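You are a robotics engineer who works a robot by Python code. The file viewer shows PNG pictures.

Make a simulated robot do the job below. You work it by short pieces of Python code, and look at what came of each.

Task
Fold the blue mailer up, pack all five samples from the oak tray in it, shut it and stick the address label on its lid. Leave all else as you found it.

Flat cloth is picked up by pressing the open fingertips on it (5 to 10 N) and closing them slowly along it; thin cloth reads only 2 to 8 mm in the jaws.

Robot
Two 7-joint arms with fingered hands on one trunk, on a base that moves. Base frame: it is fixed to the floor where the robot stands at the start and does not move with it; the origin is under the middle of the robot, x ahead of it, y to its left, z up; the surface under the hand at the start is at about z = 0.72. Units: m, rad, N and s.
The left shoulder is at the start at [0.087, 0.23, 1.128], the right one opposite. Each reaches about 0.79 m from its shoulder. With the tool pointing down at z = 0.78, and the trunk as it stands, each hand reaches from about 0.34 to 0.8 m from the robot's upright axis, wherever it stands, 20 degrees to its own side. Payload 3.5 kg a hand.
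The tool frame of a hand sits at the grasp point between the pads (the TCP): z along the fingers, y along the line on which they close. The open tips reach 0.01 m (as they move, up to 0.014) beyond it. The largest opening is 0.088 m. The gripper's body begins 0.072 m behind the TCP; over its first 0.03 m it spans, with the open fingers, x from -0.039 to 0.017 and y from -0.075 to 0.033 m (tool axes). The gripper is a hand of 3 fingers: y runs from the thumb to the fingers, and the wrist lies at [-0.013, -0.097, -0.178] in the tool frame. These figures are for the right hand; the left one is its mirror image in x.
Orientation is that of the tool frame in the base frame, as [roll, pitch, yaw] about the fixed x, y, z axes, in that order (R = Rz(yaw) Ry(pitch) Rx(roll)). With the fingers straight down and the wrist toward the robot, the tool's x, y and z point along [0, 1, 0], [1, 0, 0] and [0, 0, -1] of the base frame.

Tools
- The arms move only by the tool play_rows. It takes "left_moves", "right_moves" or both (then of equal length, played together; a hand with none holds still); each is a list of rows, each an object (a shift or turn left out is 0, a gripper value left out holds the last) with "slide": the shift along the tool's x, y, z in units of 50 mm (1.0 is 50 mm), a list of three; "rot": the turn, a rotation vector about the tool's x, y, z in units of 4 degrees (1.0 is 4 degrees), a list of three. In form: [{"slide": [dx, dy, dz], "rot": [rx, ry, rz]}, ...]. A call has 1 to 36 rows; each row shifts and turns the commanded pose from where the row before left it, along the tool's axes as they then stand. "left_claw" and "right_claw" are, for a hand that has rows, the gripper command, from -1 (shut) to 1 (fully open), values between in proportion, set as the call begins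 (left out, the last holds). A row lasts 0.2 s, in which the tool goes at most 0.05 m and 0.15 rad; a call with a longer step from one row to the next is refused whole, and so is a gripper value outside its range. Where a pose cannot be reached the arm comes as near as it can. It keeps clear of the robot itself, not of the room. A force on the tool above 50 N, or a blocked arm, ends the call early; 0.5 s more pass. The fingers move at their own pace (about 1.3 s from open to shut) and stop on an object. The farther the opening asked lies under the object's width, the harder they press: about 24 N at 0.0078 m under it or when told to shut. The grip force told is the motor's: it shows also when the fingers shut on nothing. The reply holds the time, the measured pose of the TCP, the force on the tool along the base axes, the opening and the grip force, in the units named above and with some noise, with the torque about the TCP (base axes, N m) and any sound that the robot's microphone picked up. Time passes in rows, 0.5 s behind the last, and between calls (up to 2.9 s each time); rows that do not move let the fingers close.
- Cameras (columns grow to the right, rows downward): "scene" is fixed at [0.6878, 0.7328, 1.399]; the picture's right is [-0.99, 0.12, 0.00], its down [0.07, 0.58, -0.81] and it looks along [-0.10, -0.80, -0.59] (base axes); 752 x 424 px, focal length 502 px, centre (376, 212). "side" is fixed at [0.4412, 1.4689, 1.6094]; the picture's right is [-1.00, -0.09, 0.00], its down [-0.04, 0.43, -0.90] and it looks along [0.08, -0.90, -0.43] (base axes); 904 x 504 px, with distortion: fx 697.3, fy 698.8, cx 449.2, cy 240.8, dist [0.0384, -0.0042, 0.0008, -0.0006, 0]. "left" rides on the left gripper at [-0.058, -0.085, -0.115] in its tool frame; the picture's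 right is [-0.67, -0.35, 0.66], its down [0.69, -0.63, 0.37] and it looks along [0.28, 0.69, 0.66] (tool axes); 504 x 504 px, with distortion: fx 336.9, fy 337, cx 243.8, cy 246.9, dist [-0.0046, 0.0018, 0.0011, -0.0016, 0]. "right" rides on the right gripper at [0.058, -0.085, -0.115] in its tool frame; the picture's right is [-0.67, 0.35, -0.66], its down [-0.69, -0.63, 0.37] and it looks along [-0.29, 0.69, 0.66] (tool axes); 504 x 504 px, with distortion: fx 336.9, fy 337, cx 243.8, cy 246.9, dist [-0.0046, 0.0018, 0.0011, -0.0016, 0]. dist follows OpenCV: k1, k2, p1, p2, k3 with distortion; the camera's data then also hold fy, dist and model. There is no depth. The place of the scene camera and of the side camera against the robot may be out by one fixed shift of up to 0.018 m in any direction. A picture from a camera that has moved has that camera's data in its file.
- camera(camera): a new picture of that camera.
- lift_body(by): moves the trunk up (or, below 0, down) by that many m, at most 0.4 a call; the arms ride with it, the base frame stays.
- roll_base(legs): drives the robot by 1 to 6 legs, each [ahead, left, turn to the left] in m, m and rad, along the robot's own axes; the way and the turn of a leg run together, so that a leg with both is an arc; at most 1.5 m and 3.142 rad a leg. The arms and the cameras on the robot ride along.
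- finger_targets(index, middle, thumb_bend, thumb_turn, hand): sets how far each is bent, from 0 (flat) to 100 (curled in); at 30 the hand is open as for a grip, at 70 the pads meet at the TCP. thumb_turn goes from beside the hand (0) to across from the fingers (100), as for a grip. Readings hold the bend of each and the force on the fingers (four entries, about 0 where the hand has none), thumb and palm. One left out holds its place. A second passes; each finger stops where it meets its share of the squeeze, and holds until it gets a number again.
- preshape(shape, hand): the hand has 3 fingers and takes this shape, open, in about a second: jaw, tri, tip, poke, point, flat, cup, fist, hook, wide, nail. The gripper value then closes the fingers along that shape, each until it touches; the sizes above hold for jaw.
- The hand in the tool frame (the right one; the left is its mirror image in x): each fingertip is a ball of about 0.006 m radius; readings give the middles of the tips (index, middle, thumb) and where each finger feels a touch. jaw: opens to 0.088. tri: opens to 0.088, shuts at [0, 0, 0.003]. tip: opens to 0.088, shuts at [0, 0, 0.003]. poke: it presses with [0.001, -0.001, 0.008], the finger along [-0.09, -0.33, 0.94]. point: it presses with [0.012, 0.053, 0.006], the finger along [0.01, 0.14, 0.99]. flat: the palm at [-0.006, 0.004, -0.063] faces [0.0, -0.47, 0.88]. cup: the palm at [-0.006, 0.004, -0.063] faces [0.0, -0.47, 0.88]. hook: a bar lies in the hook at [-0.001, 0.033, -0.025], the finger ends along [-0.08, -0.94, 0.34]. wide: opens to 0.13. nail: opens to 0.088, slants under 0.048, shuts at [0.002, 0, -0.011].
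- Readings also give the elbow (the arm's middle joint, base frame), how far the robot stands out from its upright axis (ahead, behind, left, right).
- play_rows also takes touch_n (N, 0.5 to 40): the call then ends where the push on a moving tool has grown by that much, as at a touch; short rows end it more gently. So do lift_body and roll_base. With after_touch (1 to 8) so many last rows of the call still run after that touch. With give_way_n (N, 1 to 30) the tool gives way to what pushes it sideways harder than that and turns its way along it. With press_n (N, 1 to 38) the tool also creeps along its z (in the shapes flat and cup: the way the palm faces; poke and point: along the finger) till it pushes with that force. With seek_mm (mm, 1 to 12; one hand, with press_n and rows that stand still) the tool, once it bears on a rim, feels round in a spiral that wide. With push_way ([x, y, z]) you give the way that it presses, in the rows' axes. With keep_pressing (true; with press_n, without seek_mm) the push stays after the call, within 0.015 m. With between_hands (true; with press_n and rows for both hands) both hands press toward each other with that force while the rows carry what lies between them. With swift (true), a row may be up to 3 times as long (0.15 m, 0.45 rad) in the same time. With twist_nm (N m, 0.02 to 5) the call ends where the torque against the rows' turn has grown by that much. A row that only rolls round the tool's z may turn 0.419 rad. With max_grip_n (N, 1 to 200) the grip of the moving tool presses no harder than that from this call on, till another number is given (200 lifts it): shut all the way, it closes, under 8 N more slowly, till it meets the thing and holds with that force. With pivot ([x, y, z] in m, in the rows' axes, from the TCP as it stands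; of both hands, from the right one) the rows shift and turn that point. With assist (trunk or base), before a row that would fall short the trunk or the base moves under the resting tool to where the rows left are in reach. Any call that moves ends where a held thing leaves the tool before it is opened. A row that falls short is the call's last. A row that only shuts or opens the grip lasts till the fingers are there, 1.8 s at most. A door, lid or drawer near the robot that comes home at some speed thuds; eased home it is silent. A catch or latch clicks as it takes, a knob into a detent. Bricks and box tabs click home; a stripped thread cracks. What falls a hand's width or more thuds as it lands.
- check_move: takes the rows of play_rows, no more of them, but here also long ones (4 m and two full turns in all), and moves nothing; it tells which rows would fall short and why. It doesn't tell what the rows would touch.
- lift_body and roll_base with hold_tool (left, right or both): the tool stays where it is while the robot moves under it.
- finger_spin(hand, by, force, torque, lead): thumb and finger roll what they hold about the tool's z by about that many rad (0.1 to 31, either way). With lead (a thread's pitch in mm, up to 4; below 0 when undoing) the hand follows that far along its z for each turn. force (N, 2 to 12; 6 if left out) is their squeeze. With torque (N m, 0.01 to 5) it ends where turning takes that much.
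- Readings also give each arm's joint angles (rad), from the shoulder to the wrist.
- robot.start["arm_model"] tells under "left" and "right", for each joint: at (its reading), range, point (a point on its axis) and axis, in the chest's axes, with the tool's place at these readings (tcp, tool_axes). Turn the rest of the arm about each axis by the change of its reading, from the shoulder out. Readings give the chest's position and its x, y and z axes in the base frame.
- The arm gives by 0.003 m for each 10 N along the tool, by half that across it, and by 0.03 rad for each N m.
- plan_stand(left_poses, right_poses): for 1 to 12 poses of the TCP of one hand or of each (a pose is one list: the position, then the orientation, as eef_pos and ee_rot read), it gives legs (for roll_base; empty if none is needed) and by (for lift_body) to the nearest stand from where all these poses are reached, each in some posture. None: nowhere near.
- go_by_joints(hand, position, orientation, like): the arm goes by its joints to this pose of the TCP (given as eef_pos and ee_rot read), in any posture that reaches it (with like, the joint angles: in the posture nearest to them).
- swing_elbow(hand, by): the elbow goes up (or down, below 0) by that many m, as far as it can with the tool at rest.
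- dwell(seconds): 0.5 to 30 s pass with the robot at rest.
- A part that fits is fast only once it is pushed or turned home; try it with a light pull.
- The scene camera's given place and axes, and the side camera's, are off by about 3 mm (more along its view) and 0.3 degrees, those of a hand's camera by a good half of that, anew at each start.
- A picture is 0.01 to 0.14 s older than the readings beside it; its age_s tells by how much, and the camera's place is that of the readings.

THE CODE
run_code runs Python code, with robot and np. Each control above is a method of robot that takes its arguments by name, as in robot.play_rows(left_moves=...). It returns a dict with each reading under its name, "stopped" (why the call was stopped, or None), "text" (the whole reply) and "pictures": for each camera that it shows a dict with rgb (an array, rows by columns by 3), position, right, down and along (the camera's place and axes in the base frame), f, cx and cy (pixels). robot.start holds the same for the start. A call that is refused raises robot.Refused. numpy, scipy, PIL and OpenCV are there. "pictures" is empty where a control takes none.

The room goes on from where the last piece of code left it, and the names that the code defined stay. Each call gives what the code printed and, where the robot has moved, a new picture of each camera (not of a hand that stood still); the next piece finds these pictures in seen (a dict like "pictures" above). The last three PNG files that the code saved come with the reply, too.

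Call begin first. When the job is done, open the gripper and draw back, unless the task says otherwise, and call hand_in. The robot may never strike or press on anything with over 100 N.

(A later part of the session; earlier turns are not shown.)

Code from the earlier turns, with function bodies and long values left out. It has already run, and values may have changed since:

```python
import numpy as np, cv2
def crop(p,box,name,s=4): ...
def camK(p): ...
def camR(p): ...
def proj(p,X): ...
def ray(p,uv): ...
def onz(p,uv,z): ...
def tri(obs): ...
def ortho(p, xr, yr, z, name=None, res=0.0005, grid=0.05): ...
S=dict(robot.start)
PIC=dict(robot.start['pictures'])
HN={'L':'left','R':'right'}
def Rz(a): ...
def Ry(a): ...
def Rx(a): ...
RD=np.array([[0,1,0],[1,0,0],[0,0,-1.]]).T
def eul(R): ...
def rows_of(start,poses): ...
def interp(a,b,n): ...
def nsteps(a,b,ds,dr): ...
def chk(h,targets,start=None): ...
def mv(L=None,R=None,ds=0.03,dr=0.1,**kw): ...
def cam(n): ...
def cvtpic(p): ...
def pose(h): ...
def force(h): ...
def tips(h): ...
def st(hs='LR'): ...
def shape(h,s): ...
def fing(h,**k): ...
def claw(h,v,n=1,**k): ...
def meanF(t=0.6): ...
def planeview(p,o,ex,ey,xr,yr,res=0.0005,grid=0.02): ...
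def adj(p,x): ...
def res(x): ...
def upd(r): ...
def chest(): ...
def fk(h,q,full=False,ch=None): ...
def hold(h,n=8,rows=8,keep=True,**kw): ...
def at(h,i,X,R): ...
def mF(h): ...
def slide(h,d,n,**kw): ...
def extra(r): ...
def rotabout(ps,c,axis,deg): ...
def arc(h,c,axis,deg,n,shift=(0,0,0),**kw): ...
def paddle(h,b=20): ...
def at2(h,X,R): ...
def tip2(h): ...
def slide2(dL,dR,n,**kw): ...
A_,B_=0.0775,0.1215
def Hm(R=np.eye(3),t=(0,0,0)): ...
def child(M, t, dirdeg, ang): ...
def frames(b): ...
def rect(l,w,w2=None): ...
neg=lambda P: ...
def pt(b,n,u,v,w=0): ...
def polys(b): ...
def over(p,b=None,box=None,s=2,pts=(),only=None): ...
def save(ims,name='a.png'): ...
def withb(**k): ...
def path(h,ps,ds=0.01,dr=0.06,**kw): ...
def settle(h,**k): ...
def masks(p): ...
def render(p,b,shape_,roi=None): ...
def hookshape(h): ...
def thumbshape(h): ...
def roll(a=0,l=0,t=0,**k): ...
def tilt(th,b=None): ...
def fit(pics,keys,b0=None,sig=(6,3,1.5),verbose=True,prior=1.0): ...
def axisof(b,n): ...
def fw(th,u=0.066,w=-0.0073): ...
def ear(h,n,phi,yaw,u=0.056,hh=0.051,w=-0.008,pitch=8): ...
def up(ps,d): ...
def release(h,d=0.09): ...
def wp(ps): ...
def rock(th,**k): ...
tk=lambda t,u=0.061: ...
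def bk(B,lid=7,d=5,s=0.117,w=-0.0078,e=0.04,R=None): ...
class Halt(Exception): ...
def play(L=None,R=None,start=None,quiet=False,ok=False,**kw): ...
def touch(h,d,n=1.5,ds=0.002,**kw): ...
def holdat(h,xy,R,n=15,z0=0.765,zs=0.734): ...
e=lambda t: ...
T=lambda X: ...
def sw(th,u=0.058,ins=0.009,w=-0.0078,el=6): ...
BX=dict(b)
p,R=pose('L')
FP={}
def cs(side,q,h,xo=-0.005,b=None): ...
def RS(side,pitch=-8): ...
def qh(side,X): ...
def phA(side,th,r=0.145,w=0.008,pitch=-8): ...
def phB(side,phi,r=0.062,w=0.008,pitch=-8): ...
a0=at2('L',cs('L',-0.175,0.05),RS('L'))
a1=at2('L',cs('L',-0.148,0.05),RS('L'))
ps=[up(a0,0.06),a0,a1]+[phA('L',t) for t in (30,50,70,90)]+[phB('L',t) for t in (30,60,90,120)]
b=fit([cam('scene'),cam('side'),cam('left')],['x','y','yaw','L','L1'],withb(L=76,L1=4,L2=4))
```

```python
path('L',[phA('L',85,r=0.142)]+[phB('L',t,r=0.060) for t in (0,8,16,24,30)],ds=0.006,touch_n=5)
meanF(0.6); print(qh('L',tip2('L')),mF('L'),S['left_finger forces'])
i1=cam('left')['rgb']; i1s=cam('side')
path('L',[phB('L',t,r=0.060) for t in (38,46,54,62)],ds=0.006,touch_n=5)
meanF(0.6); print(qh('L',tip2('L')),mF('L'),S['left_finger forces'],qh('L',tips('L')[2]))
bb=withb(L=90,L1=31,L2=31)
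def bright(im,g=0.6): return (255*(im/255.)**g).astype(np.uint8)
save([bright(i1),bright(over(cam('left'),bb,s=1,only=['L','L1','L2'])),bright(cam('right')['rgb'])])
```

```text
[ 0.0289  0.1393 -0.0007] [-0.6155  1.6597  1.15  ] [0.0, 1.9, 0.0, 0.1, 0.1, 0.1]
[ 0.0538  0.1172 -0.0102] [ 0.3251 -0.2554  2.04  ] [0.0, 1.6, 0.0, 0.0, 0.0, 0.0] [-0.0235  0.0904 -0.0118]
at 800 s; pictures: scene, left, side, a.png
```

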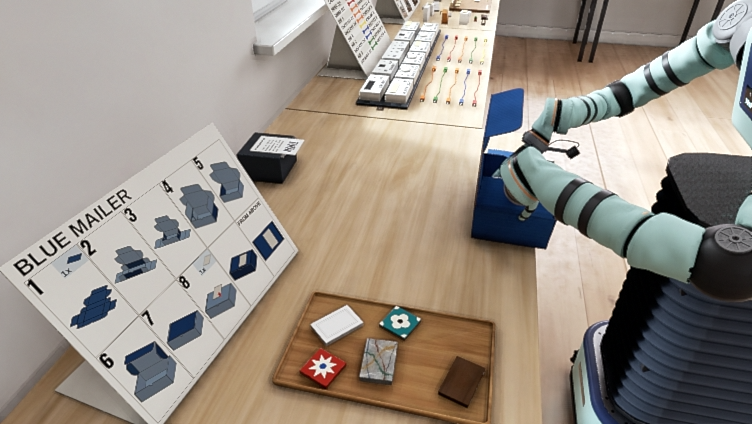

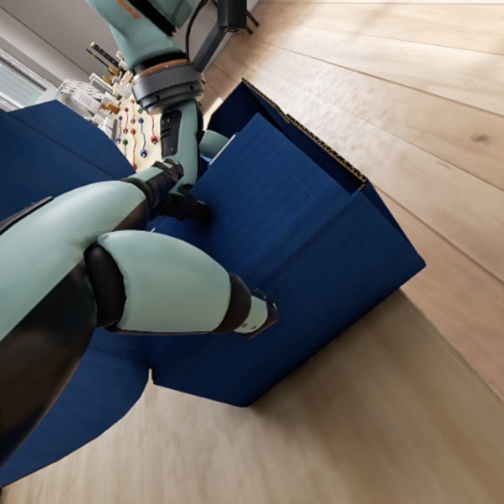

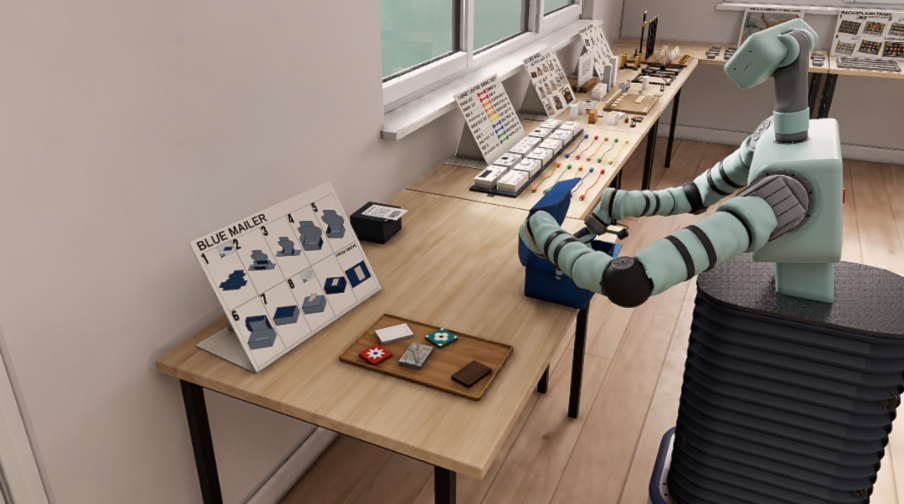

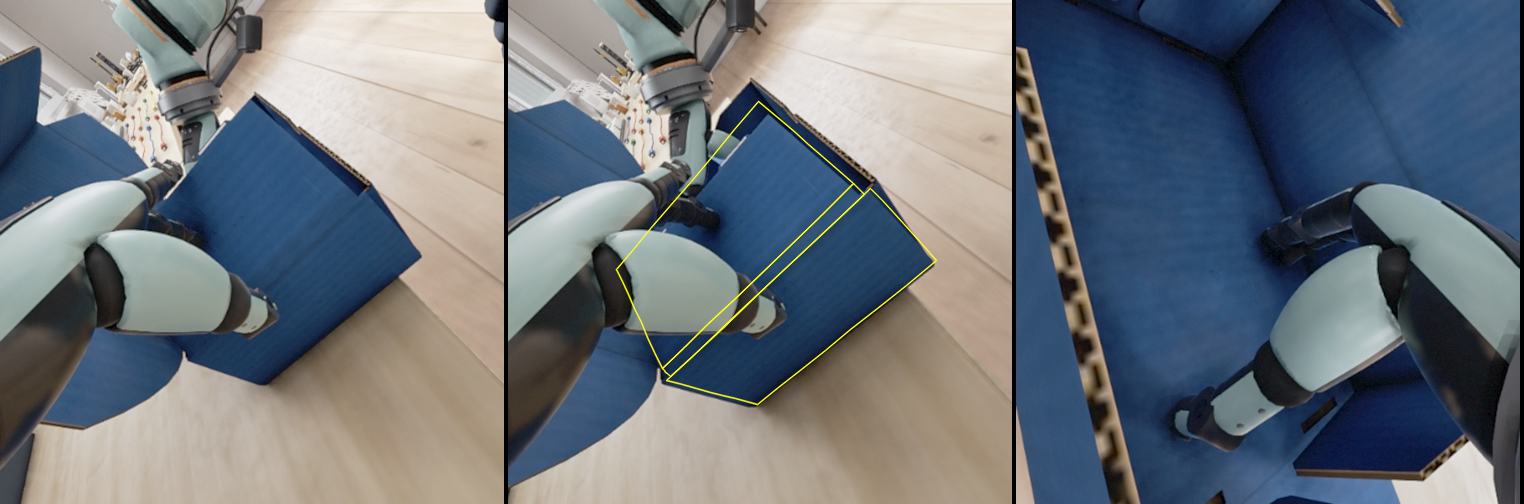

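```python
TH=lambda s,q,h,pitch=-8: at(s,2,cs(s,q,h,xo=-0.008),RS(s,pitch))
def rep(s):
    meanF(0.6); t=tips(s); print('idx',qh(s,t[0]),'mid',qh(s,t[1]),'th',qh(s,t[2]),np.round(mF(s),1),S[HN[s]+'_finger forces'])
path('L',[TH('L',-0.015,0.079),TH('L',-0.010,0.068)],ds=0.004,touch_n=6); rep('L')
i1=cam('left')['rgb']
path('L',[TH('L',-0.009,0.052,-5)],ds=0.004,touch_n=6); rep('L')
save([bright(i1),bright(cam('left')['rgb']),bright(cam('right')['rgb'])])
```

```text
idx [ 0.074   0.1094 -0.0117] mid [ 0.0643  0.0839 -0.0036] th [-0.0118  0.0642 -0.0057] [ 0.4 -0.   1.1] [0.0, 1.1, 0.1, 0.1, 0.0, 0.0]
idx [ 0.0777  0.0908 -0.0153] mid [0.0612 0.0592 0.0015] th [-0.0193  0.0467 -0.0127] [-0.2 -1.1  1.6] [0.0, 1.4, 0.0, 0.0, 0.0, 0.0]
at 807 s; pictures: scene, left, side, a.png
```

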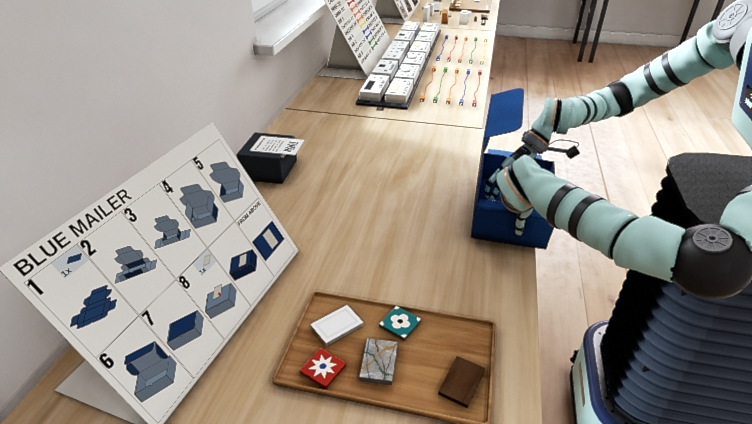

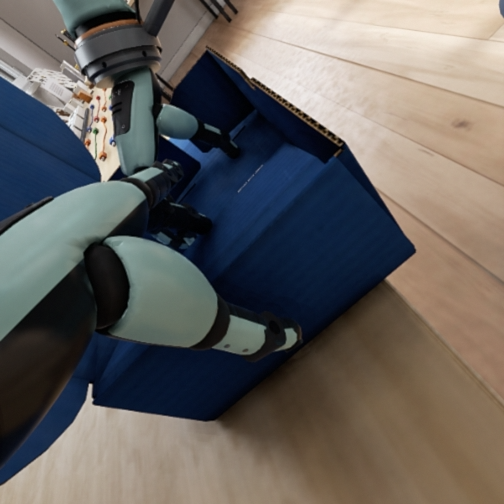

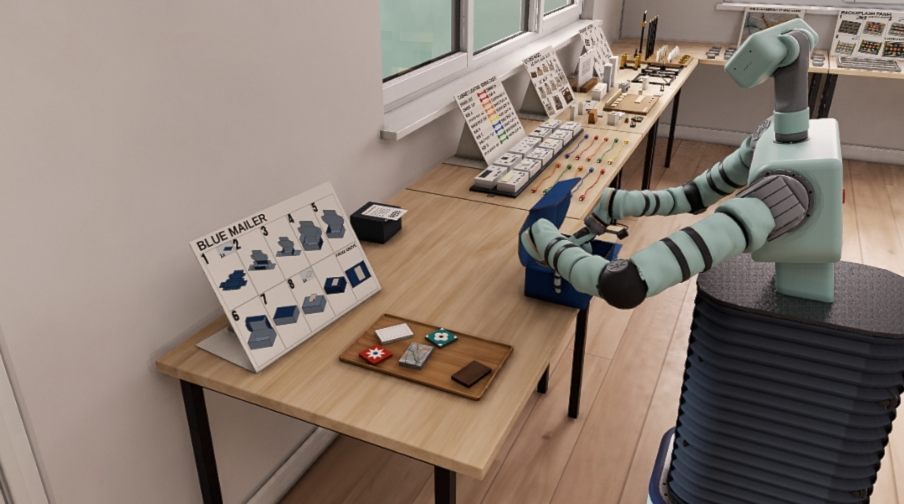

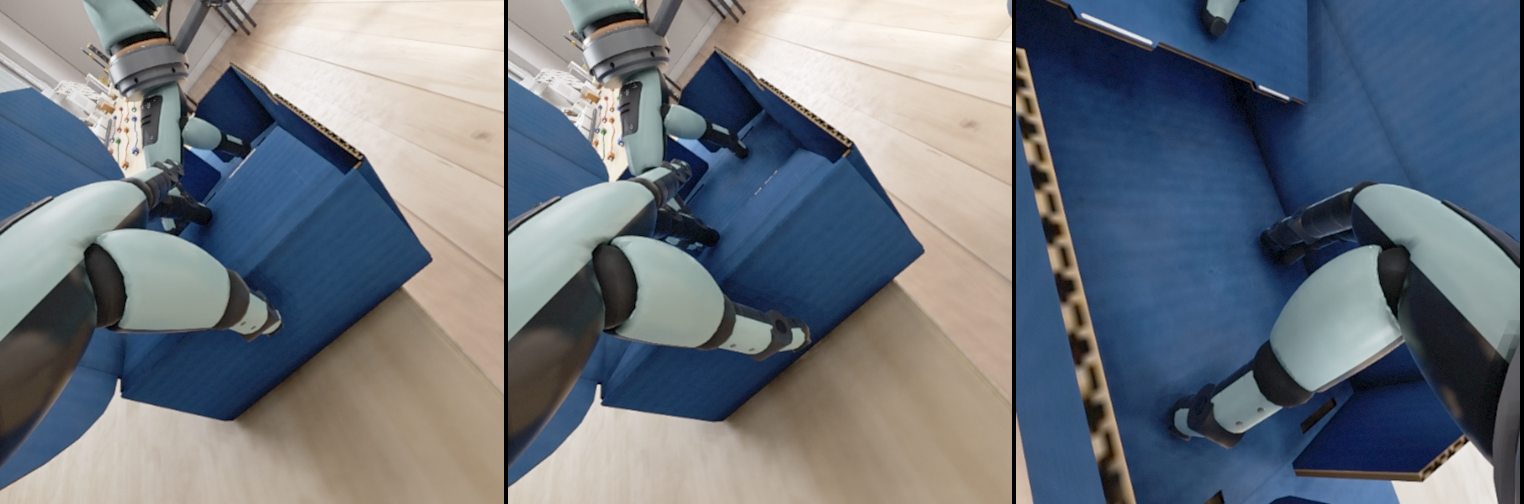

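```python
print(S['left_fingertips'],S['left_bend'],S.get('left_touch'),qh('L',pose('L')[0])); rep('L'); print(S['left_fingertips'],S['left_bend'])
fing('L',index=24,middle=24); rep('L'); print(S['left_fingertips'],S['left_bend'])
save([bright(cam('left')['rgb']),bright(cam('right')['rgb'])])
```

```text
[[-0.006, 0.0868, -0.0302], [0.0108, 0.0674, -0.0002], [-0.0041, -0.0137, 0.0052]] [0.0, 17.0, 83.0, 100.0] [None, [0.0115, 0.065, 0.0037], None] [-0.006   0.0531 -0.0087]
idx [ 0.0779  0.0905 -0.0163] mid [ 0.0676  0.0665 -0.0077] th [-0.0214  0.0459 -0.0124] [ 0.3 -0.2  0.6] [0.0, 0.7, 0.0, 0.1, 0.0, 0.0]
[[-0.007, 0.0872, -0.0303], [0.0017, 0.0749, -0.0073], [-0.0035, -0.0155, 0.0056]] [0.0, 12.0, 84.0, 100.0]
idx [ 0.0499  0.0582 -0.0147] mid [0.0538 0.0553 0.0034] th [-0.0082  0.0524 -0.0119] [-0.1 -0.2  0.1] [0.5, 0.8, 0.1, 0.0, 2.2, 0.1]
[[-0.006, 0.0562, -0.0008], [0.0122, 0.0597, 0.0023], [-0.0036, -0.0022, 0.0]] [26.0, 23.0, 73.0, 99.0]
at 812 s; pictures: scene, left, side, a.png
```

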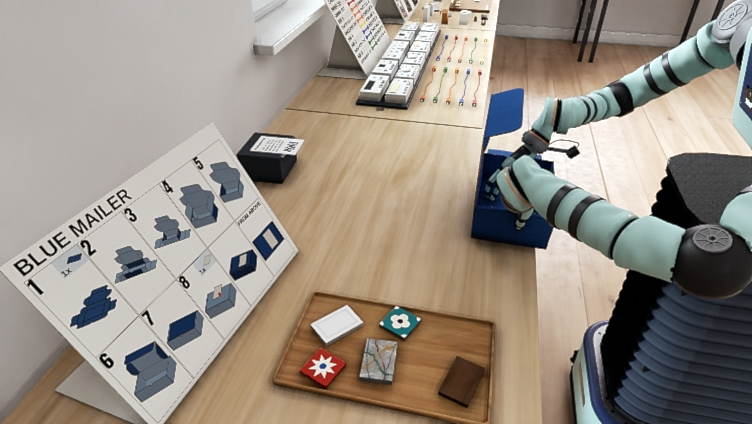

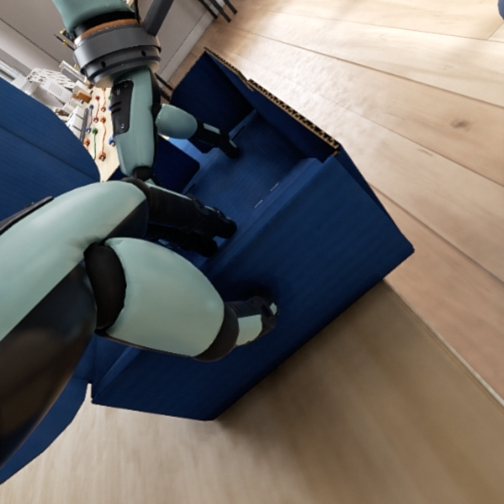

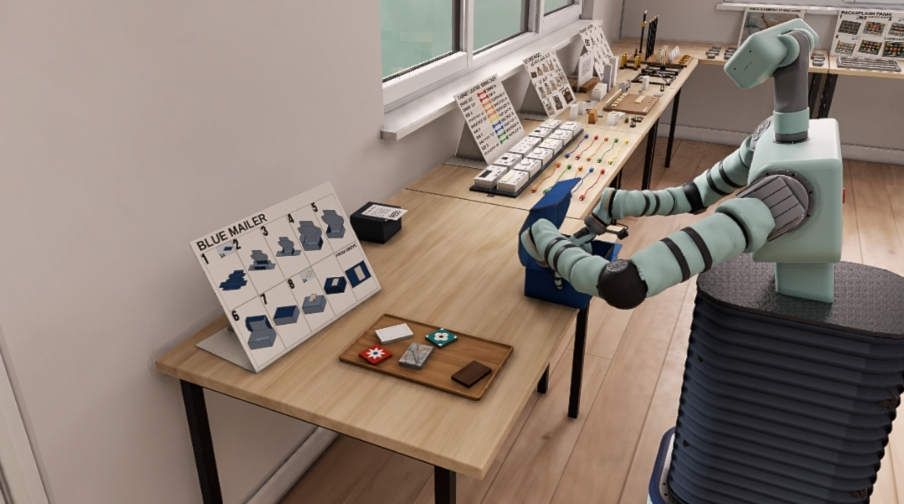

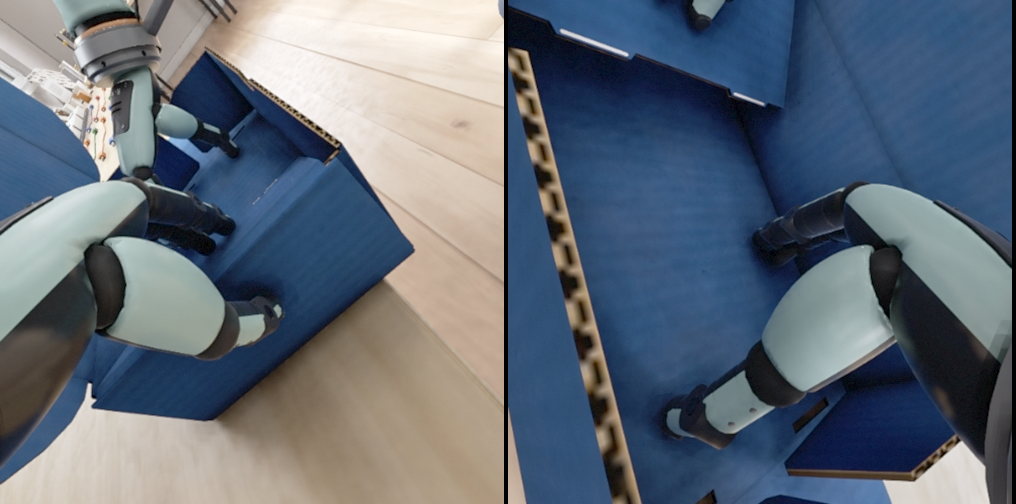

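```python
slide('L',[0,0,-0.009],5)
ims=[]
for v in (34,44,54):
    fing('L',index=v,middle=v,thumb_bend=74); rep('L'); ims.append(bright(cam('right')['rgb'][:252,:400]))
save([bright(cam('left')['rgb']),np.vstack(ims[1:])])
```

```text
idx [ 0.0426  0.046  -0.0149] mid [ 0.0418  0.0459 -0.0049] th [-0.0072  0.0447 -0.0105] [1.8 0.  0.5] [0.9, 2.0, 0.1, 0.1, 2.2, 0.0]
idx [ 0.031   0.0428 -0.0151] mid [0.0313 0.0423 0.0001] th [-0.0069  0.0447 -0.0108] [0.1 0.1 0.2] [1.3, 1.6, 0.0, 0.0, 3.3, 0.0]
idx [ 0.0248  0.0437 -0.0164] mid [ 0.0254  0.0436 -0.0015] th [-0.0056  0.0453 -0.011 ] [ 0.1 -3.6  0.2] [3.5, 2.8, 0.1, 0.0, 3.1, 0.1]
at 821 s; pictures: scene, left, side, a.png
```

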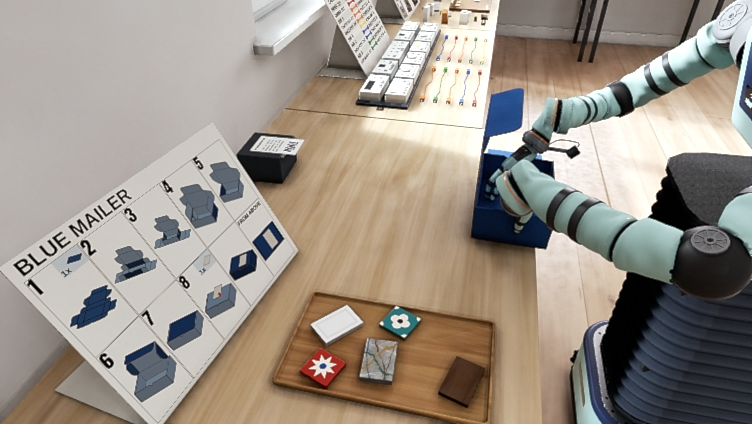

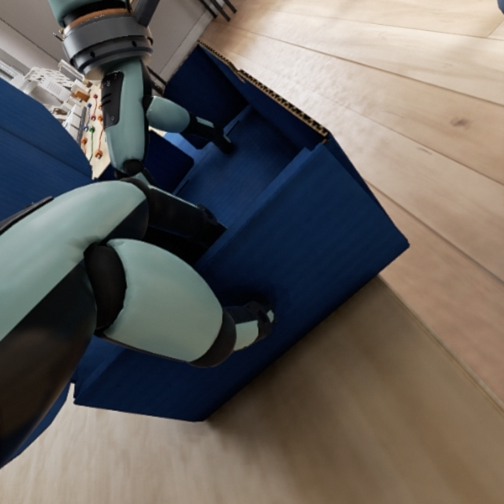

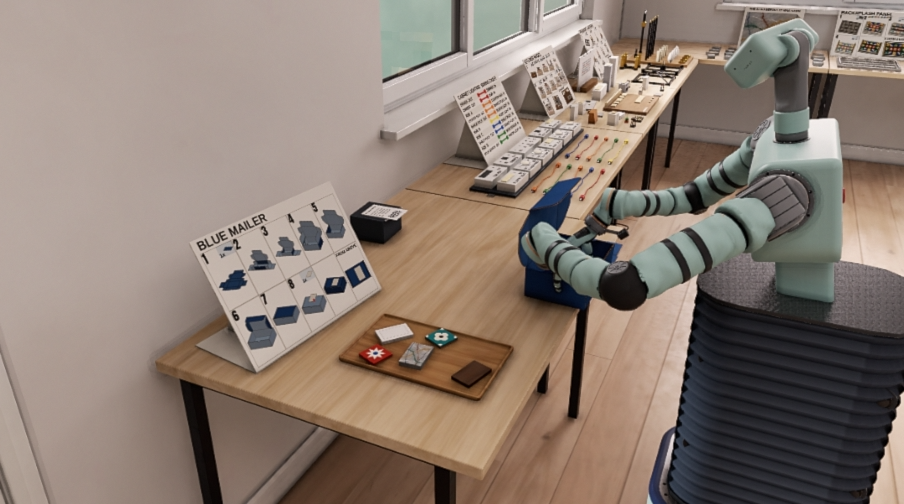

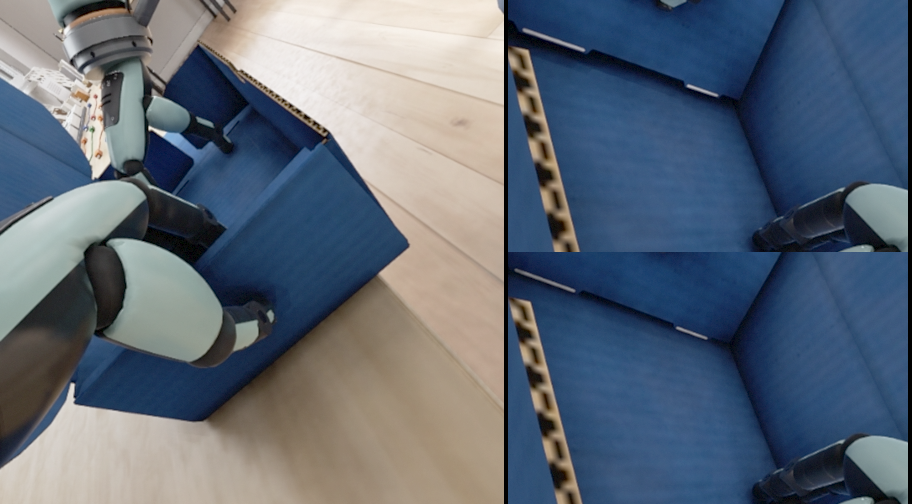

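```python
ims=[]
for v in (60,66,72):
    r=fing('L',index=v,middle=v,thumb_bend=74); rep('L'); ims.append(bright(cv2.resize(cam('right')['rgb'][:130,:300],None,fx=2,fy=2)))
save([bright(cam('left')['rgb']),np.vstack(ims)])
```

```text
idx [ 0.0219  0.0436 -0.014 ] mid [0.0224 0.0425 0.0008] th [-0.0078  0.0449 -0.0093] [ 0.4 -9.1  0.4] [5.7, 4.9, 0.1, 0.0, 1.6, 0.0]
idx [ 0.0206  0.0419 -0.0146] mid [0.0202 0.0427 0.0016] th [-0.0082  0.0448 -0.0085] [ 0.5 -8.9  3.8] [7.0, 7.5, 0.1, 0.0, 5.4, 0.0]
idx [ 0.0226  0.0433 -0.0149] mid [0.022  0.0426 0.0014] th [-0.0064  0.0457 -0.0083] [ 0.4 -6.9  3.1] [9.3, 10.2, 0.1, 0.0, 11.3, 0.0]
at 829 s; pictures: scene, side, a.png
```

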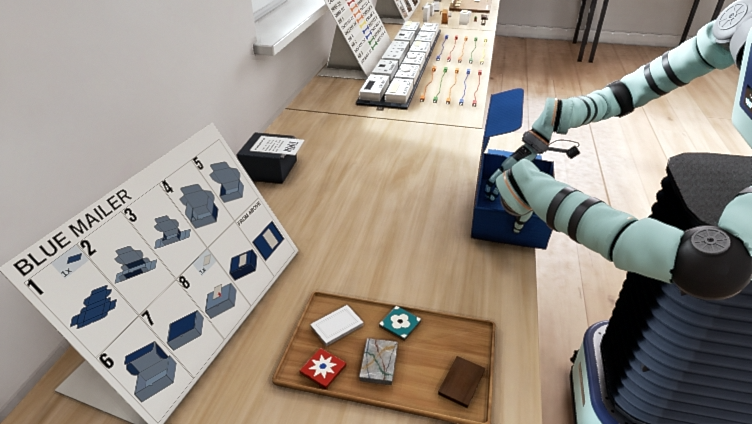

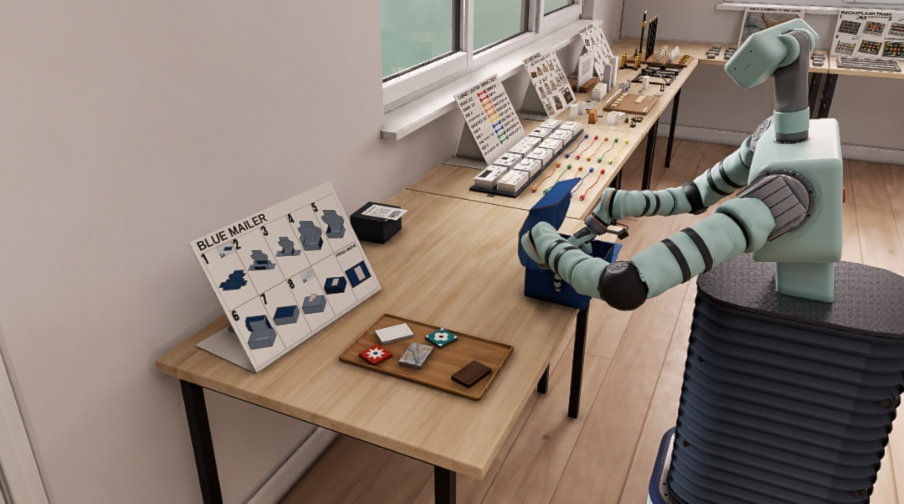

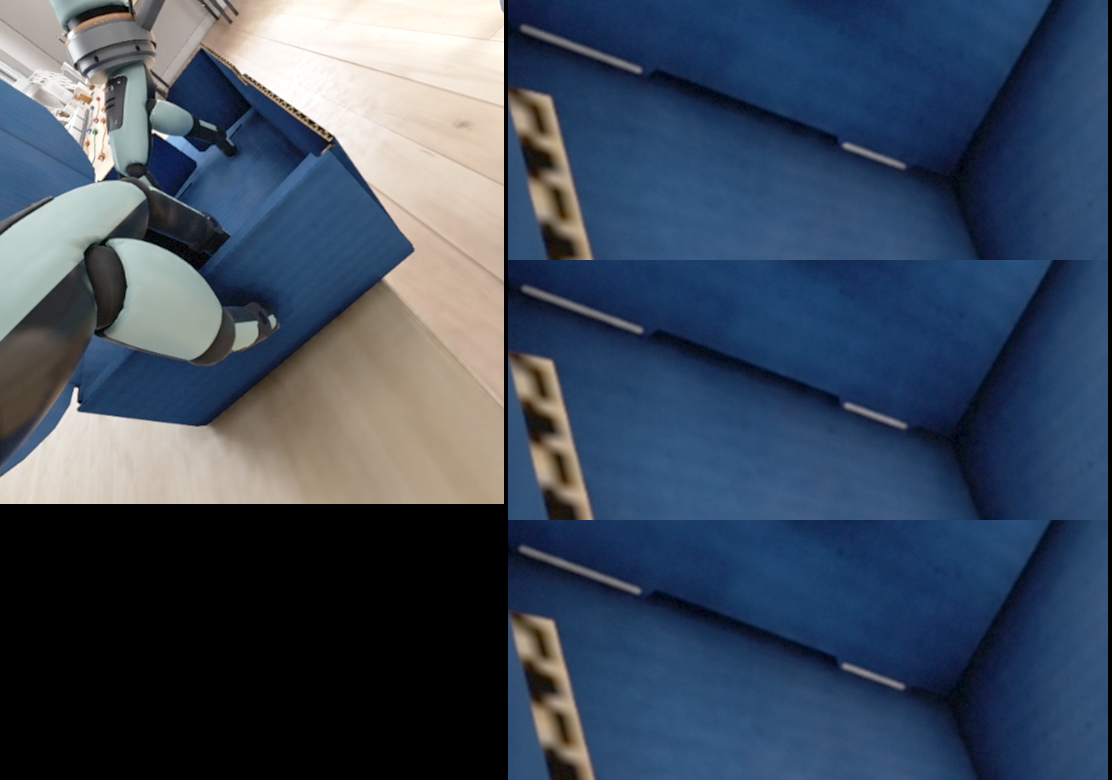

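```python
p=cam('right')
for z in (0.7235,0.726):
    print([qh('L',X).tolist() for X in onz(p,[(6,14.5),(66,36),(167,72.5),(198.5,83.5)],z)])
pl=cam('left'); ps_=cam('side')
bb=withb(L=90,L1=90,L2=80)
save([bright(over(pl,None,(230,60,430,300),3.2),0.5),bright(over(ps_,None,(510,215,620,320),6),0.5)])
print(S['right_ft_force'],S['right_finger forces'])
```

```text
[[0.0287, 0.0035, -0.049], [0.029, 0.0035, -0.0251], [0.03, 0.0035, 0.0321], [0.03, 0.0035, 0.0569]]
[[0.0319, 0.006, -0.05], [0.0322, 0.006, -0.0266], [0.0331, 0.006, 0.0294], [0.0331, 0.006, 0.0537]]
[0.1, 1.9, 19.3] [0.0, 9.2, 0.0, 0.0, 10.0, 0.0]
at 831 s; pictures: a.png
```

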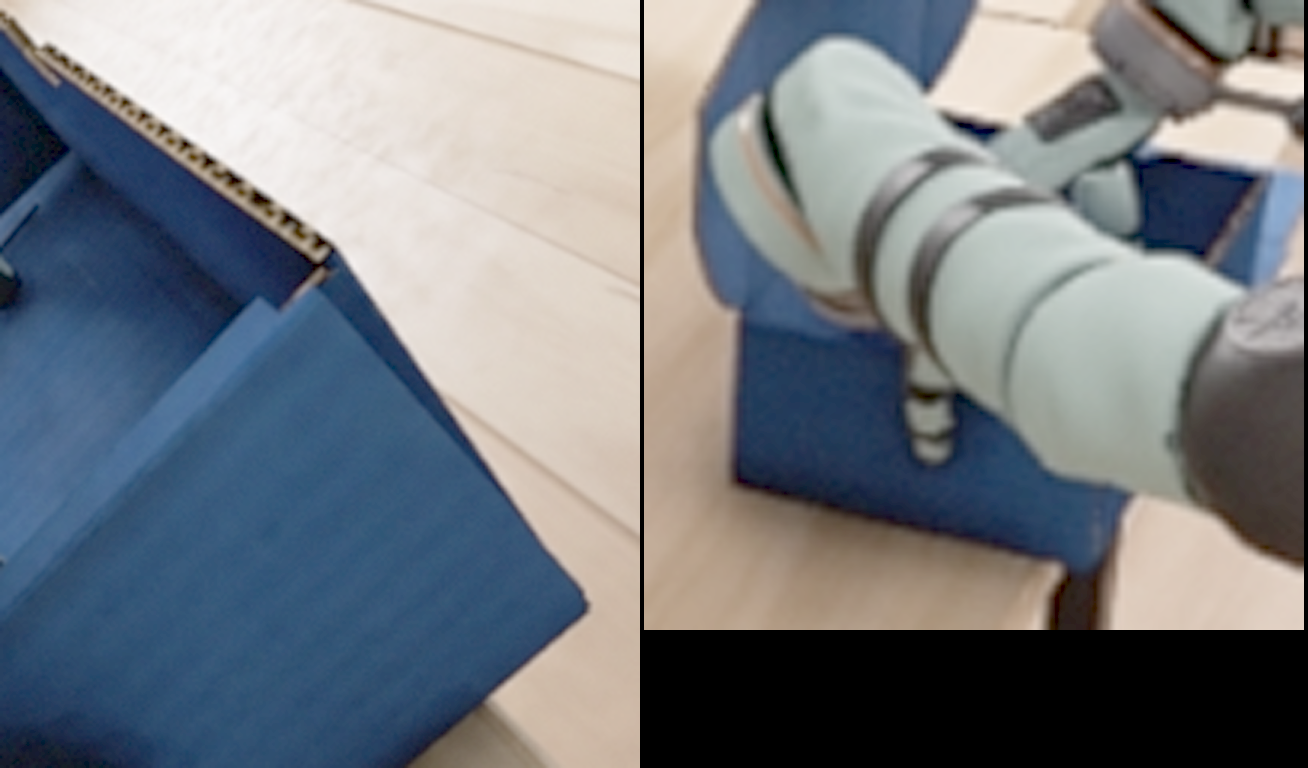

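```python
fing('L',index=46,middle=46,thumb_bend=72); rep('L')
slide('L',[0,0,-0.010],6,touch_n=8); rep('L')
slide('L',[0,0,-0.010],6,touch_n=8); rep('L'); print(qh('L',pose('L')[0]))
ims=[]
for v in (52,60,68):
    r=fing('L',index=v,middle=v,thumb_bend=74); rep('L'); ims.append(bright(cv2.resize(cam('right')['rgb'][:130,:300],None,fx=2,fy=2)))
save([bright(cam('left')['rgb']),np.vstack(ims)])
```

```text
idx [ 0.023   0.0397 -0.014 ] mid [0.0281 0.0407 0.0006] th [-0.007   0.0433 -0.0095] [-0.  -0.5  0.1] [3.3, 0.0, 0.1, 0.1, 6.3, 0.0]
  >> stopped in row 6 (left hand): the held thing left the tool; the commanded pose is now the measured one
idx [ 0.0264  0.0364 -0.0147] mid [0.0317 0.0358 0.0018] th [-0.0074  0.0369 -0.0065] [-1.3 -2.3  1.1] [2.4, 0.0, 0.0, 0.1, 0.0, 0.1]
idx [ 0.0276  0.0262 -0.0117] mid [0.0324 0.0263 0.0022] th [-0.007   0.0282 -0.0073] [-2.8 -3.6  2.7] [8.3, 0.0, 0.0, 0.0, 3.5, 0.1]
[-0.0034  0.0291 -0.0075]
idx [ 0.0304  0.0273 -0.0144] mid [0.0255 0.0269 0.002 ] th [-0.0077  0.0275 -0.0075] [ 0.1 -2.4  1.6] [0.0, 6.6, 0.1, 0.0, 4.7, 0.1]
idx [ 0.0255  0.0288 -0.0128] mid [0.0262 0.026  0.0029] th [-0.0064  0.0279 -0.0054] [ 0.7 -9.5  1.5] [9.1, 9.1, 0.0, 0.1, 7.5, 0.0]
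idx [ 0.0258  0.0284 -0.0119] mid [0.0264 0.0259 0.0021] th [-0.0078  0.0278 -0.0063] [ 0.7 -9.6  2.4] [8.0, 8.3, 0.0, 0.0, 6.0, 0.0]
at 845 s; pictures: scene, left, side, a.png
```

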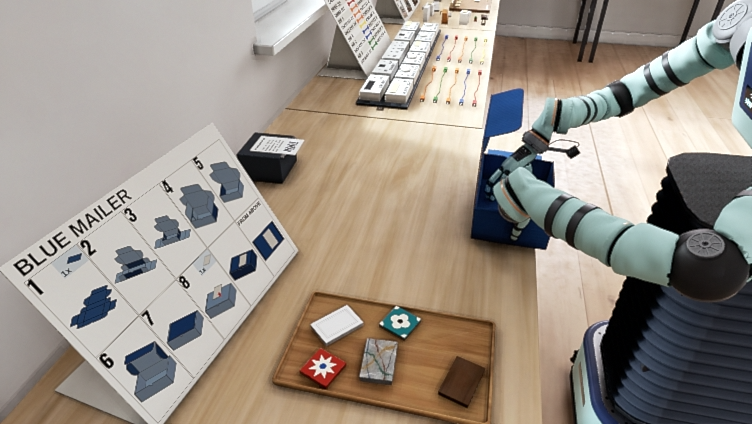

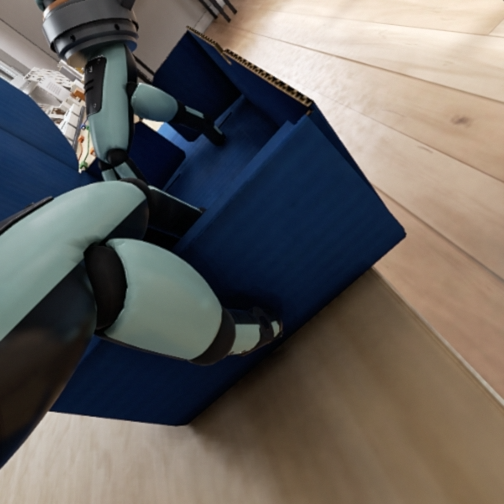

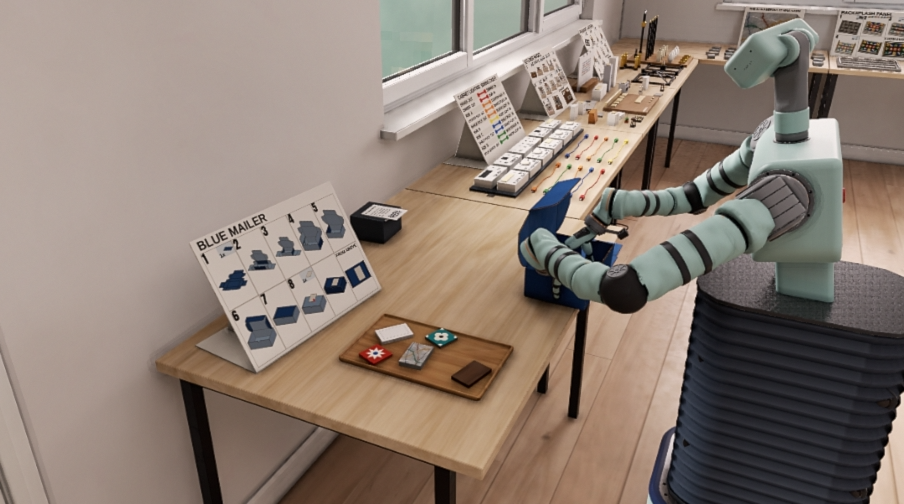

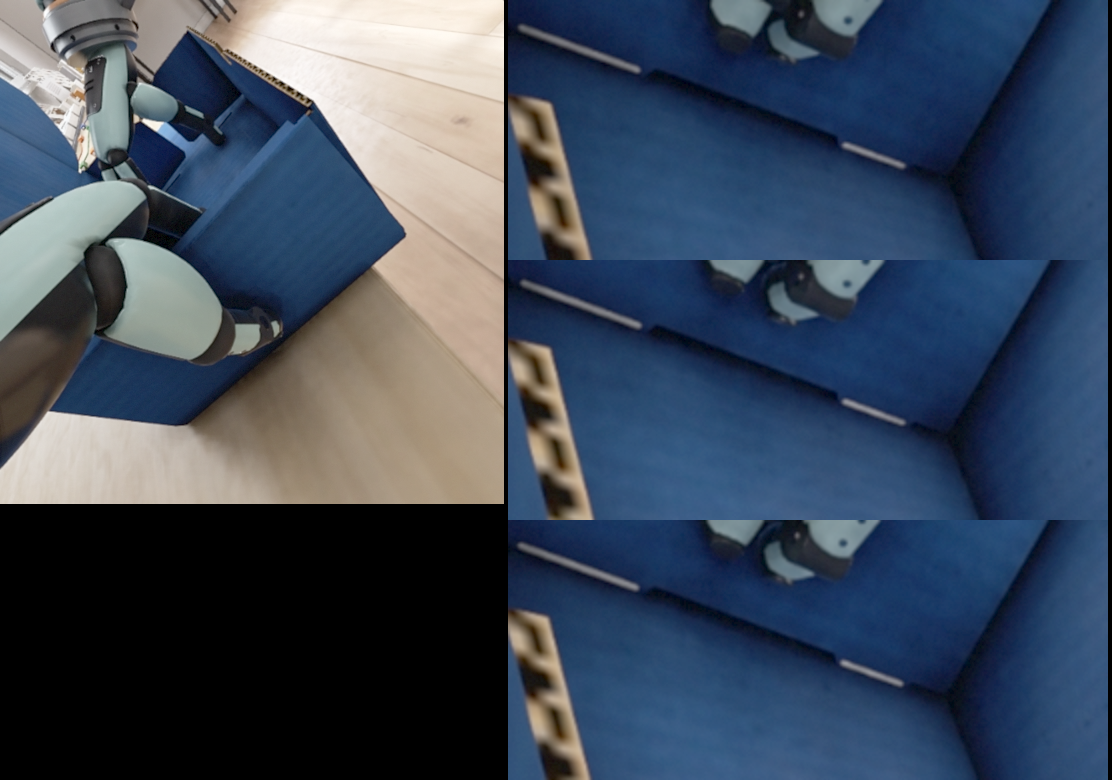

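```python
hold('R',28); st('R')
def tabq():
    p=cam('right'); im=p['rgb'][:130,:300].astype(int); m=(im.min(2)>0.55*im.max(2))&(im[...,2]>60)&(im[...,2]>=im[...,0]-4)
    m[:, :0]=0; ys,xs=np.where(m[55:100,150:215]); 
    if len(xs)==0: return None
    return qh('L',onz(p,[(xs.mean()+150,ys.mean()+55)],0.7235)[0])[0],len(xs)
print(tabq())
ims=[]
for i in range(4):
    slide('L',[0,0,0.002],3); rep('L'); print(tabq()); ims.append(bright(cv2.resize(PIC['right']['rgb'][:110,:300],None,fx=2,fy=2)))
save([bright(cam('left')['rgb']),np.vstack(ims)])
```

```text
R [ 0.3062 -0.1074  0.7307] z [ 0.02  0.02 -1.  ] y [0.82 0.57 0.03] F [-3.   4.1 28.3] w 0.0779 jaw ff [0.0, 11.9, 0.0, 0.1, 16.2, 0.1] q [ 0.75  0.54 -0.74  1.79  0.9  -1.35  0.78]
(np.float64(0.0284), 90)
idx [ 0.0234  0.0271 -0.015 ] mid [ 0.024   0.0263 -0.0012] th [-0.0089  0.0271 -0.0081] [ 3.2 -9.2 -1.1] [7.3, 7.6, 0.0, 0.0, 5.7, 0.1]
(np.float64(0.0283), 87)
idx [ 0.0219  0.0289 -0.013 ] mid [0.0221 0.0278 0.001 ] th [-0.0086  0.0292 -0.0074] [ 1.8 -8.5 -3. ] [6.3, 6.5, 0.0, 0.0, 4.9, 0.0]
(np.float64(0.0262), 71)
idx [ 0.021   0.0296 -0.0129] mid [0.0211 0.0292 0.0004] th [-0.0089  0.0304 -0.0079] [ 1.5 -6.6 -7.1] [5.2, 5.2, 0.1, 0.0, 4.7, 0.1]
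(np.float64(0.0244), 81)
idx [ 0.019   0.0294 -0.0154] mid [ 0.0202  0.0291 -0.0008] th [-0.0092  0.0298 -0.0093] [ 0.8 -7.  -7.2] [4.9, 5.1, 0.0, 0.0, 4.7, 0.0]
(np.float64(0.0209), 81)
at 855 s; pictures: scene, left, side, a.png
```

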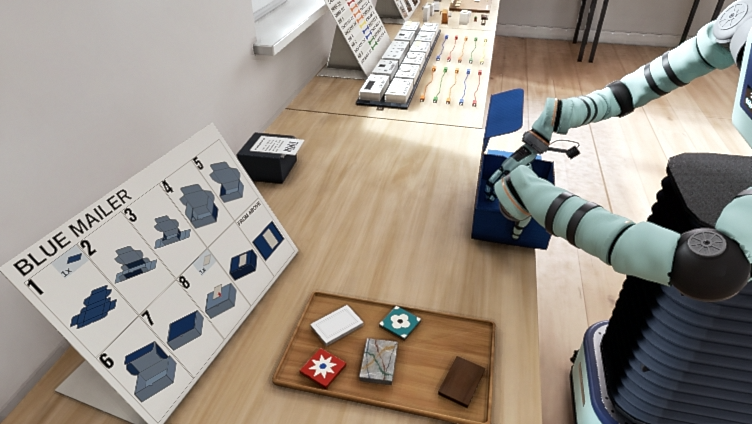

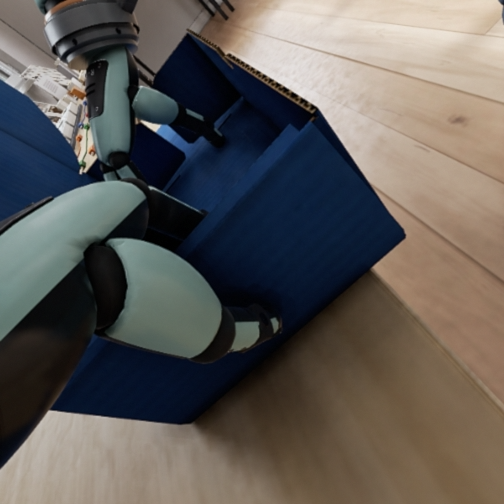

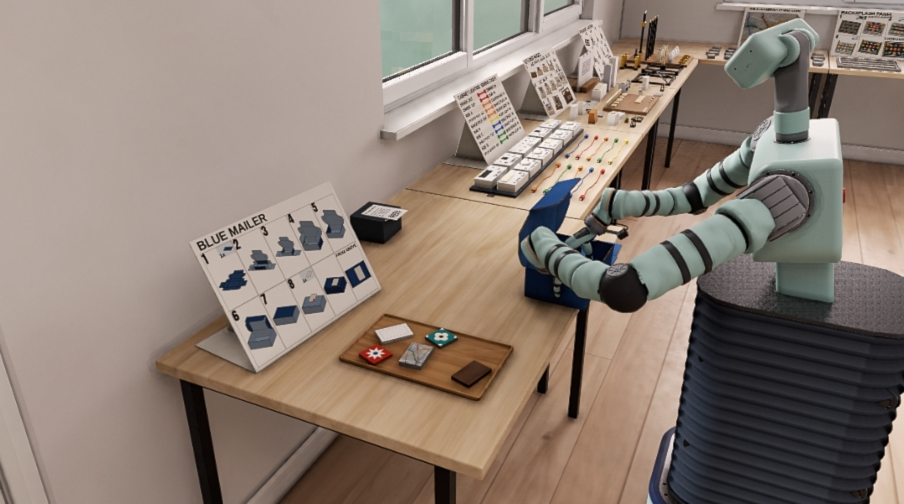

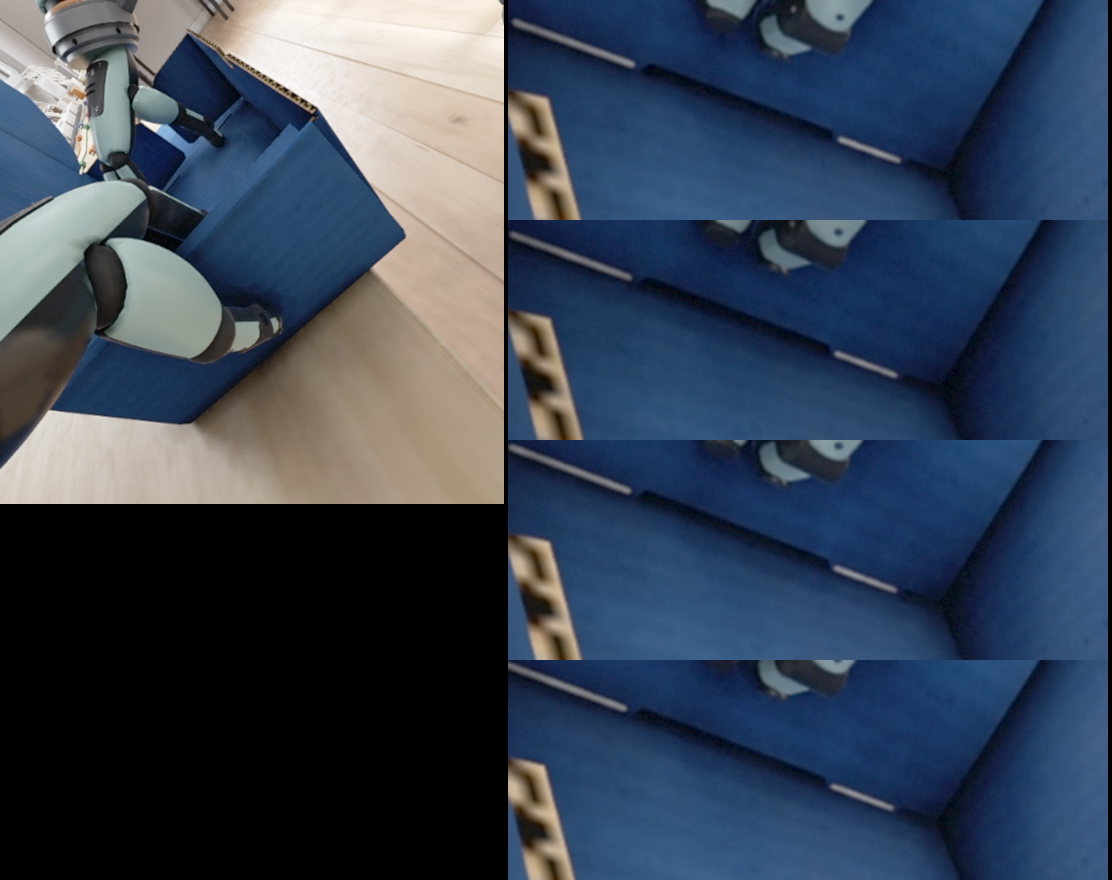

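```python
ims=[]
for i in range(4):
    r=fing('L',index=72,middle=72,thumb_bend=74); rep('L'); q=tabq(); print(q)
    ims.append(bright(cv2.resize(PIC['right']['rgb'][:110,:300],None,fx=2,fy=2)))
    if 'click' in r['text'] or q is None or q[0]<0.009: break
    if mF('L')[2]>-6: r=slide('L',[0,0,0.0015],3)
    if 'click' in r['text']: break
save([bright(cam('left')['rgb']),np.vstack(ims)])
```

```text
idx [ 0.0178  0.0307 -0.0141] mid [0.0184 0.0281 0.0008] th [-0.0079  0.0318 -0.0085] [ 0.5 -3.9 -6.8] [6.8, 6.8, 0.1, 0.0, 10.3, 0.0]
(np.float64(0.0176), 81)
idx [ 0.0145  0.0318 -0.0135] mid [0.0148 0.0304 0.0016] th [-0.0088  0.0343 -0.008 ] [-0.6  0.4 -6.5] [6.3, 6.2, 0.0, 0.0, 13.7, 0.1]
(np.float64(0.0145), 51)
idx [ 0.0133  0.0308 -0.0151] mid [0.0138 0.03   0.0002] th [-0.0101  0.0345 -0.0089] [ 0.9 -4.2 -7.6] [5.7, 5.8, 0.0, 0.0, 8.0, 0.1]
(np.float64(0.0119), 57)
idx [ 0.015   0.0311 -0.0151] mid [0.0158 0.0302 0.0006] th [-0.0076  0.0323 -0.0077] [ 0.4 -4.9 -4.5] [5.3, 5.3, 0.0, 0.1, 6.1, 0.0]
(np.float64(0.0117), 45)
at 865 s; pictures: scene, left, side, a.png
```

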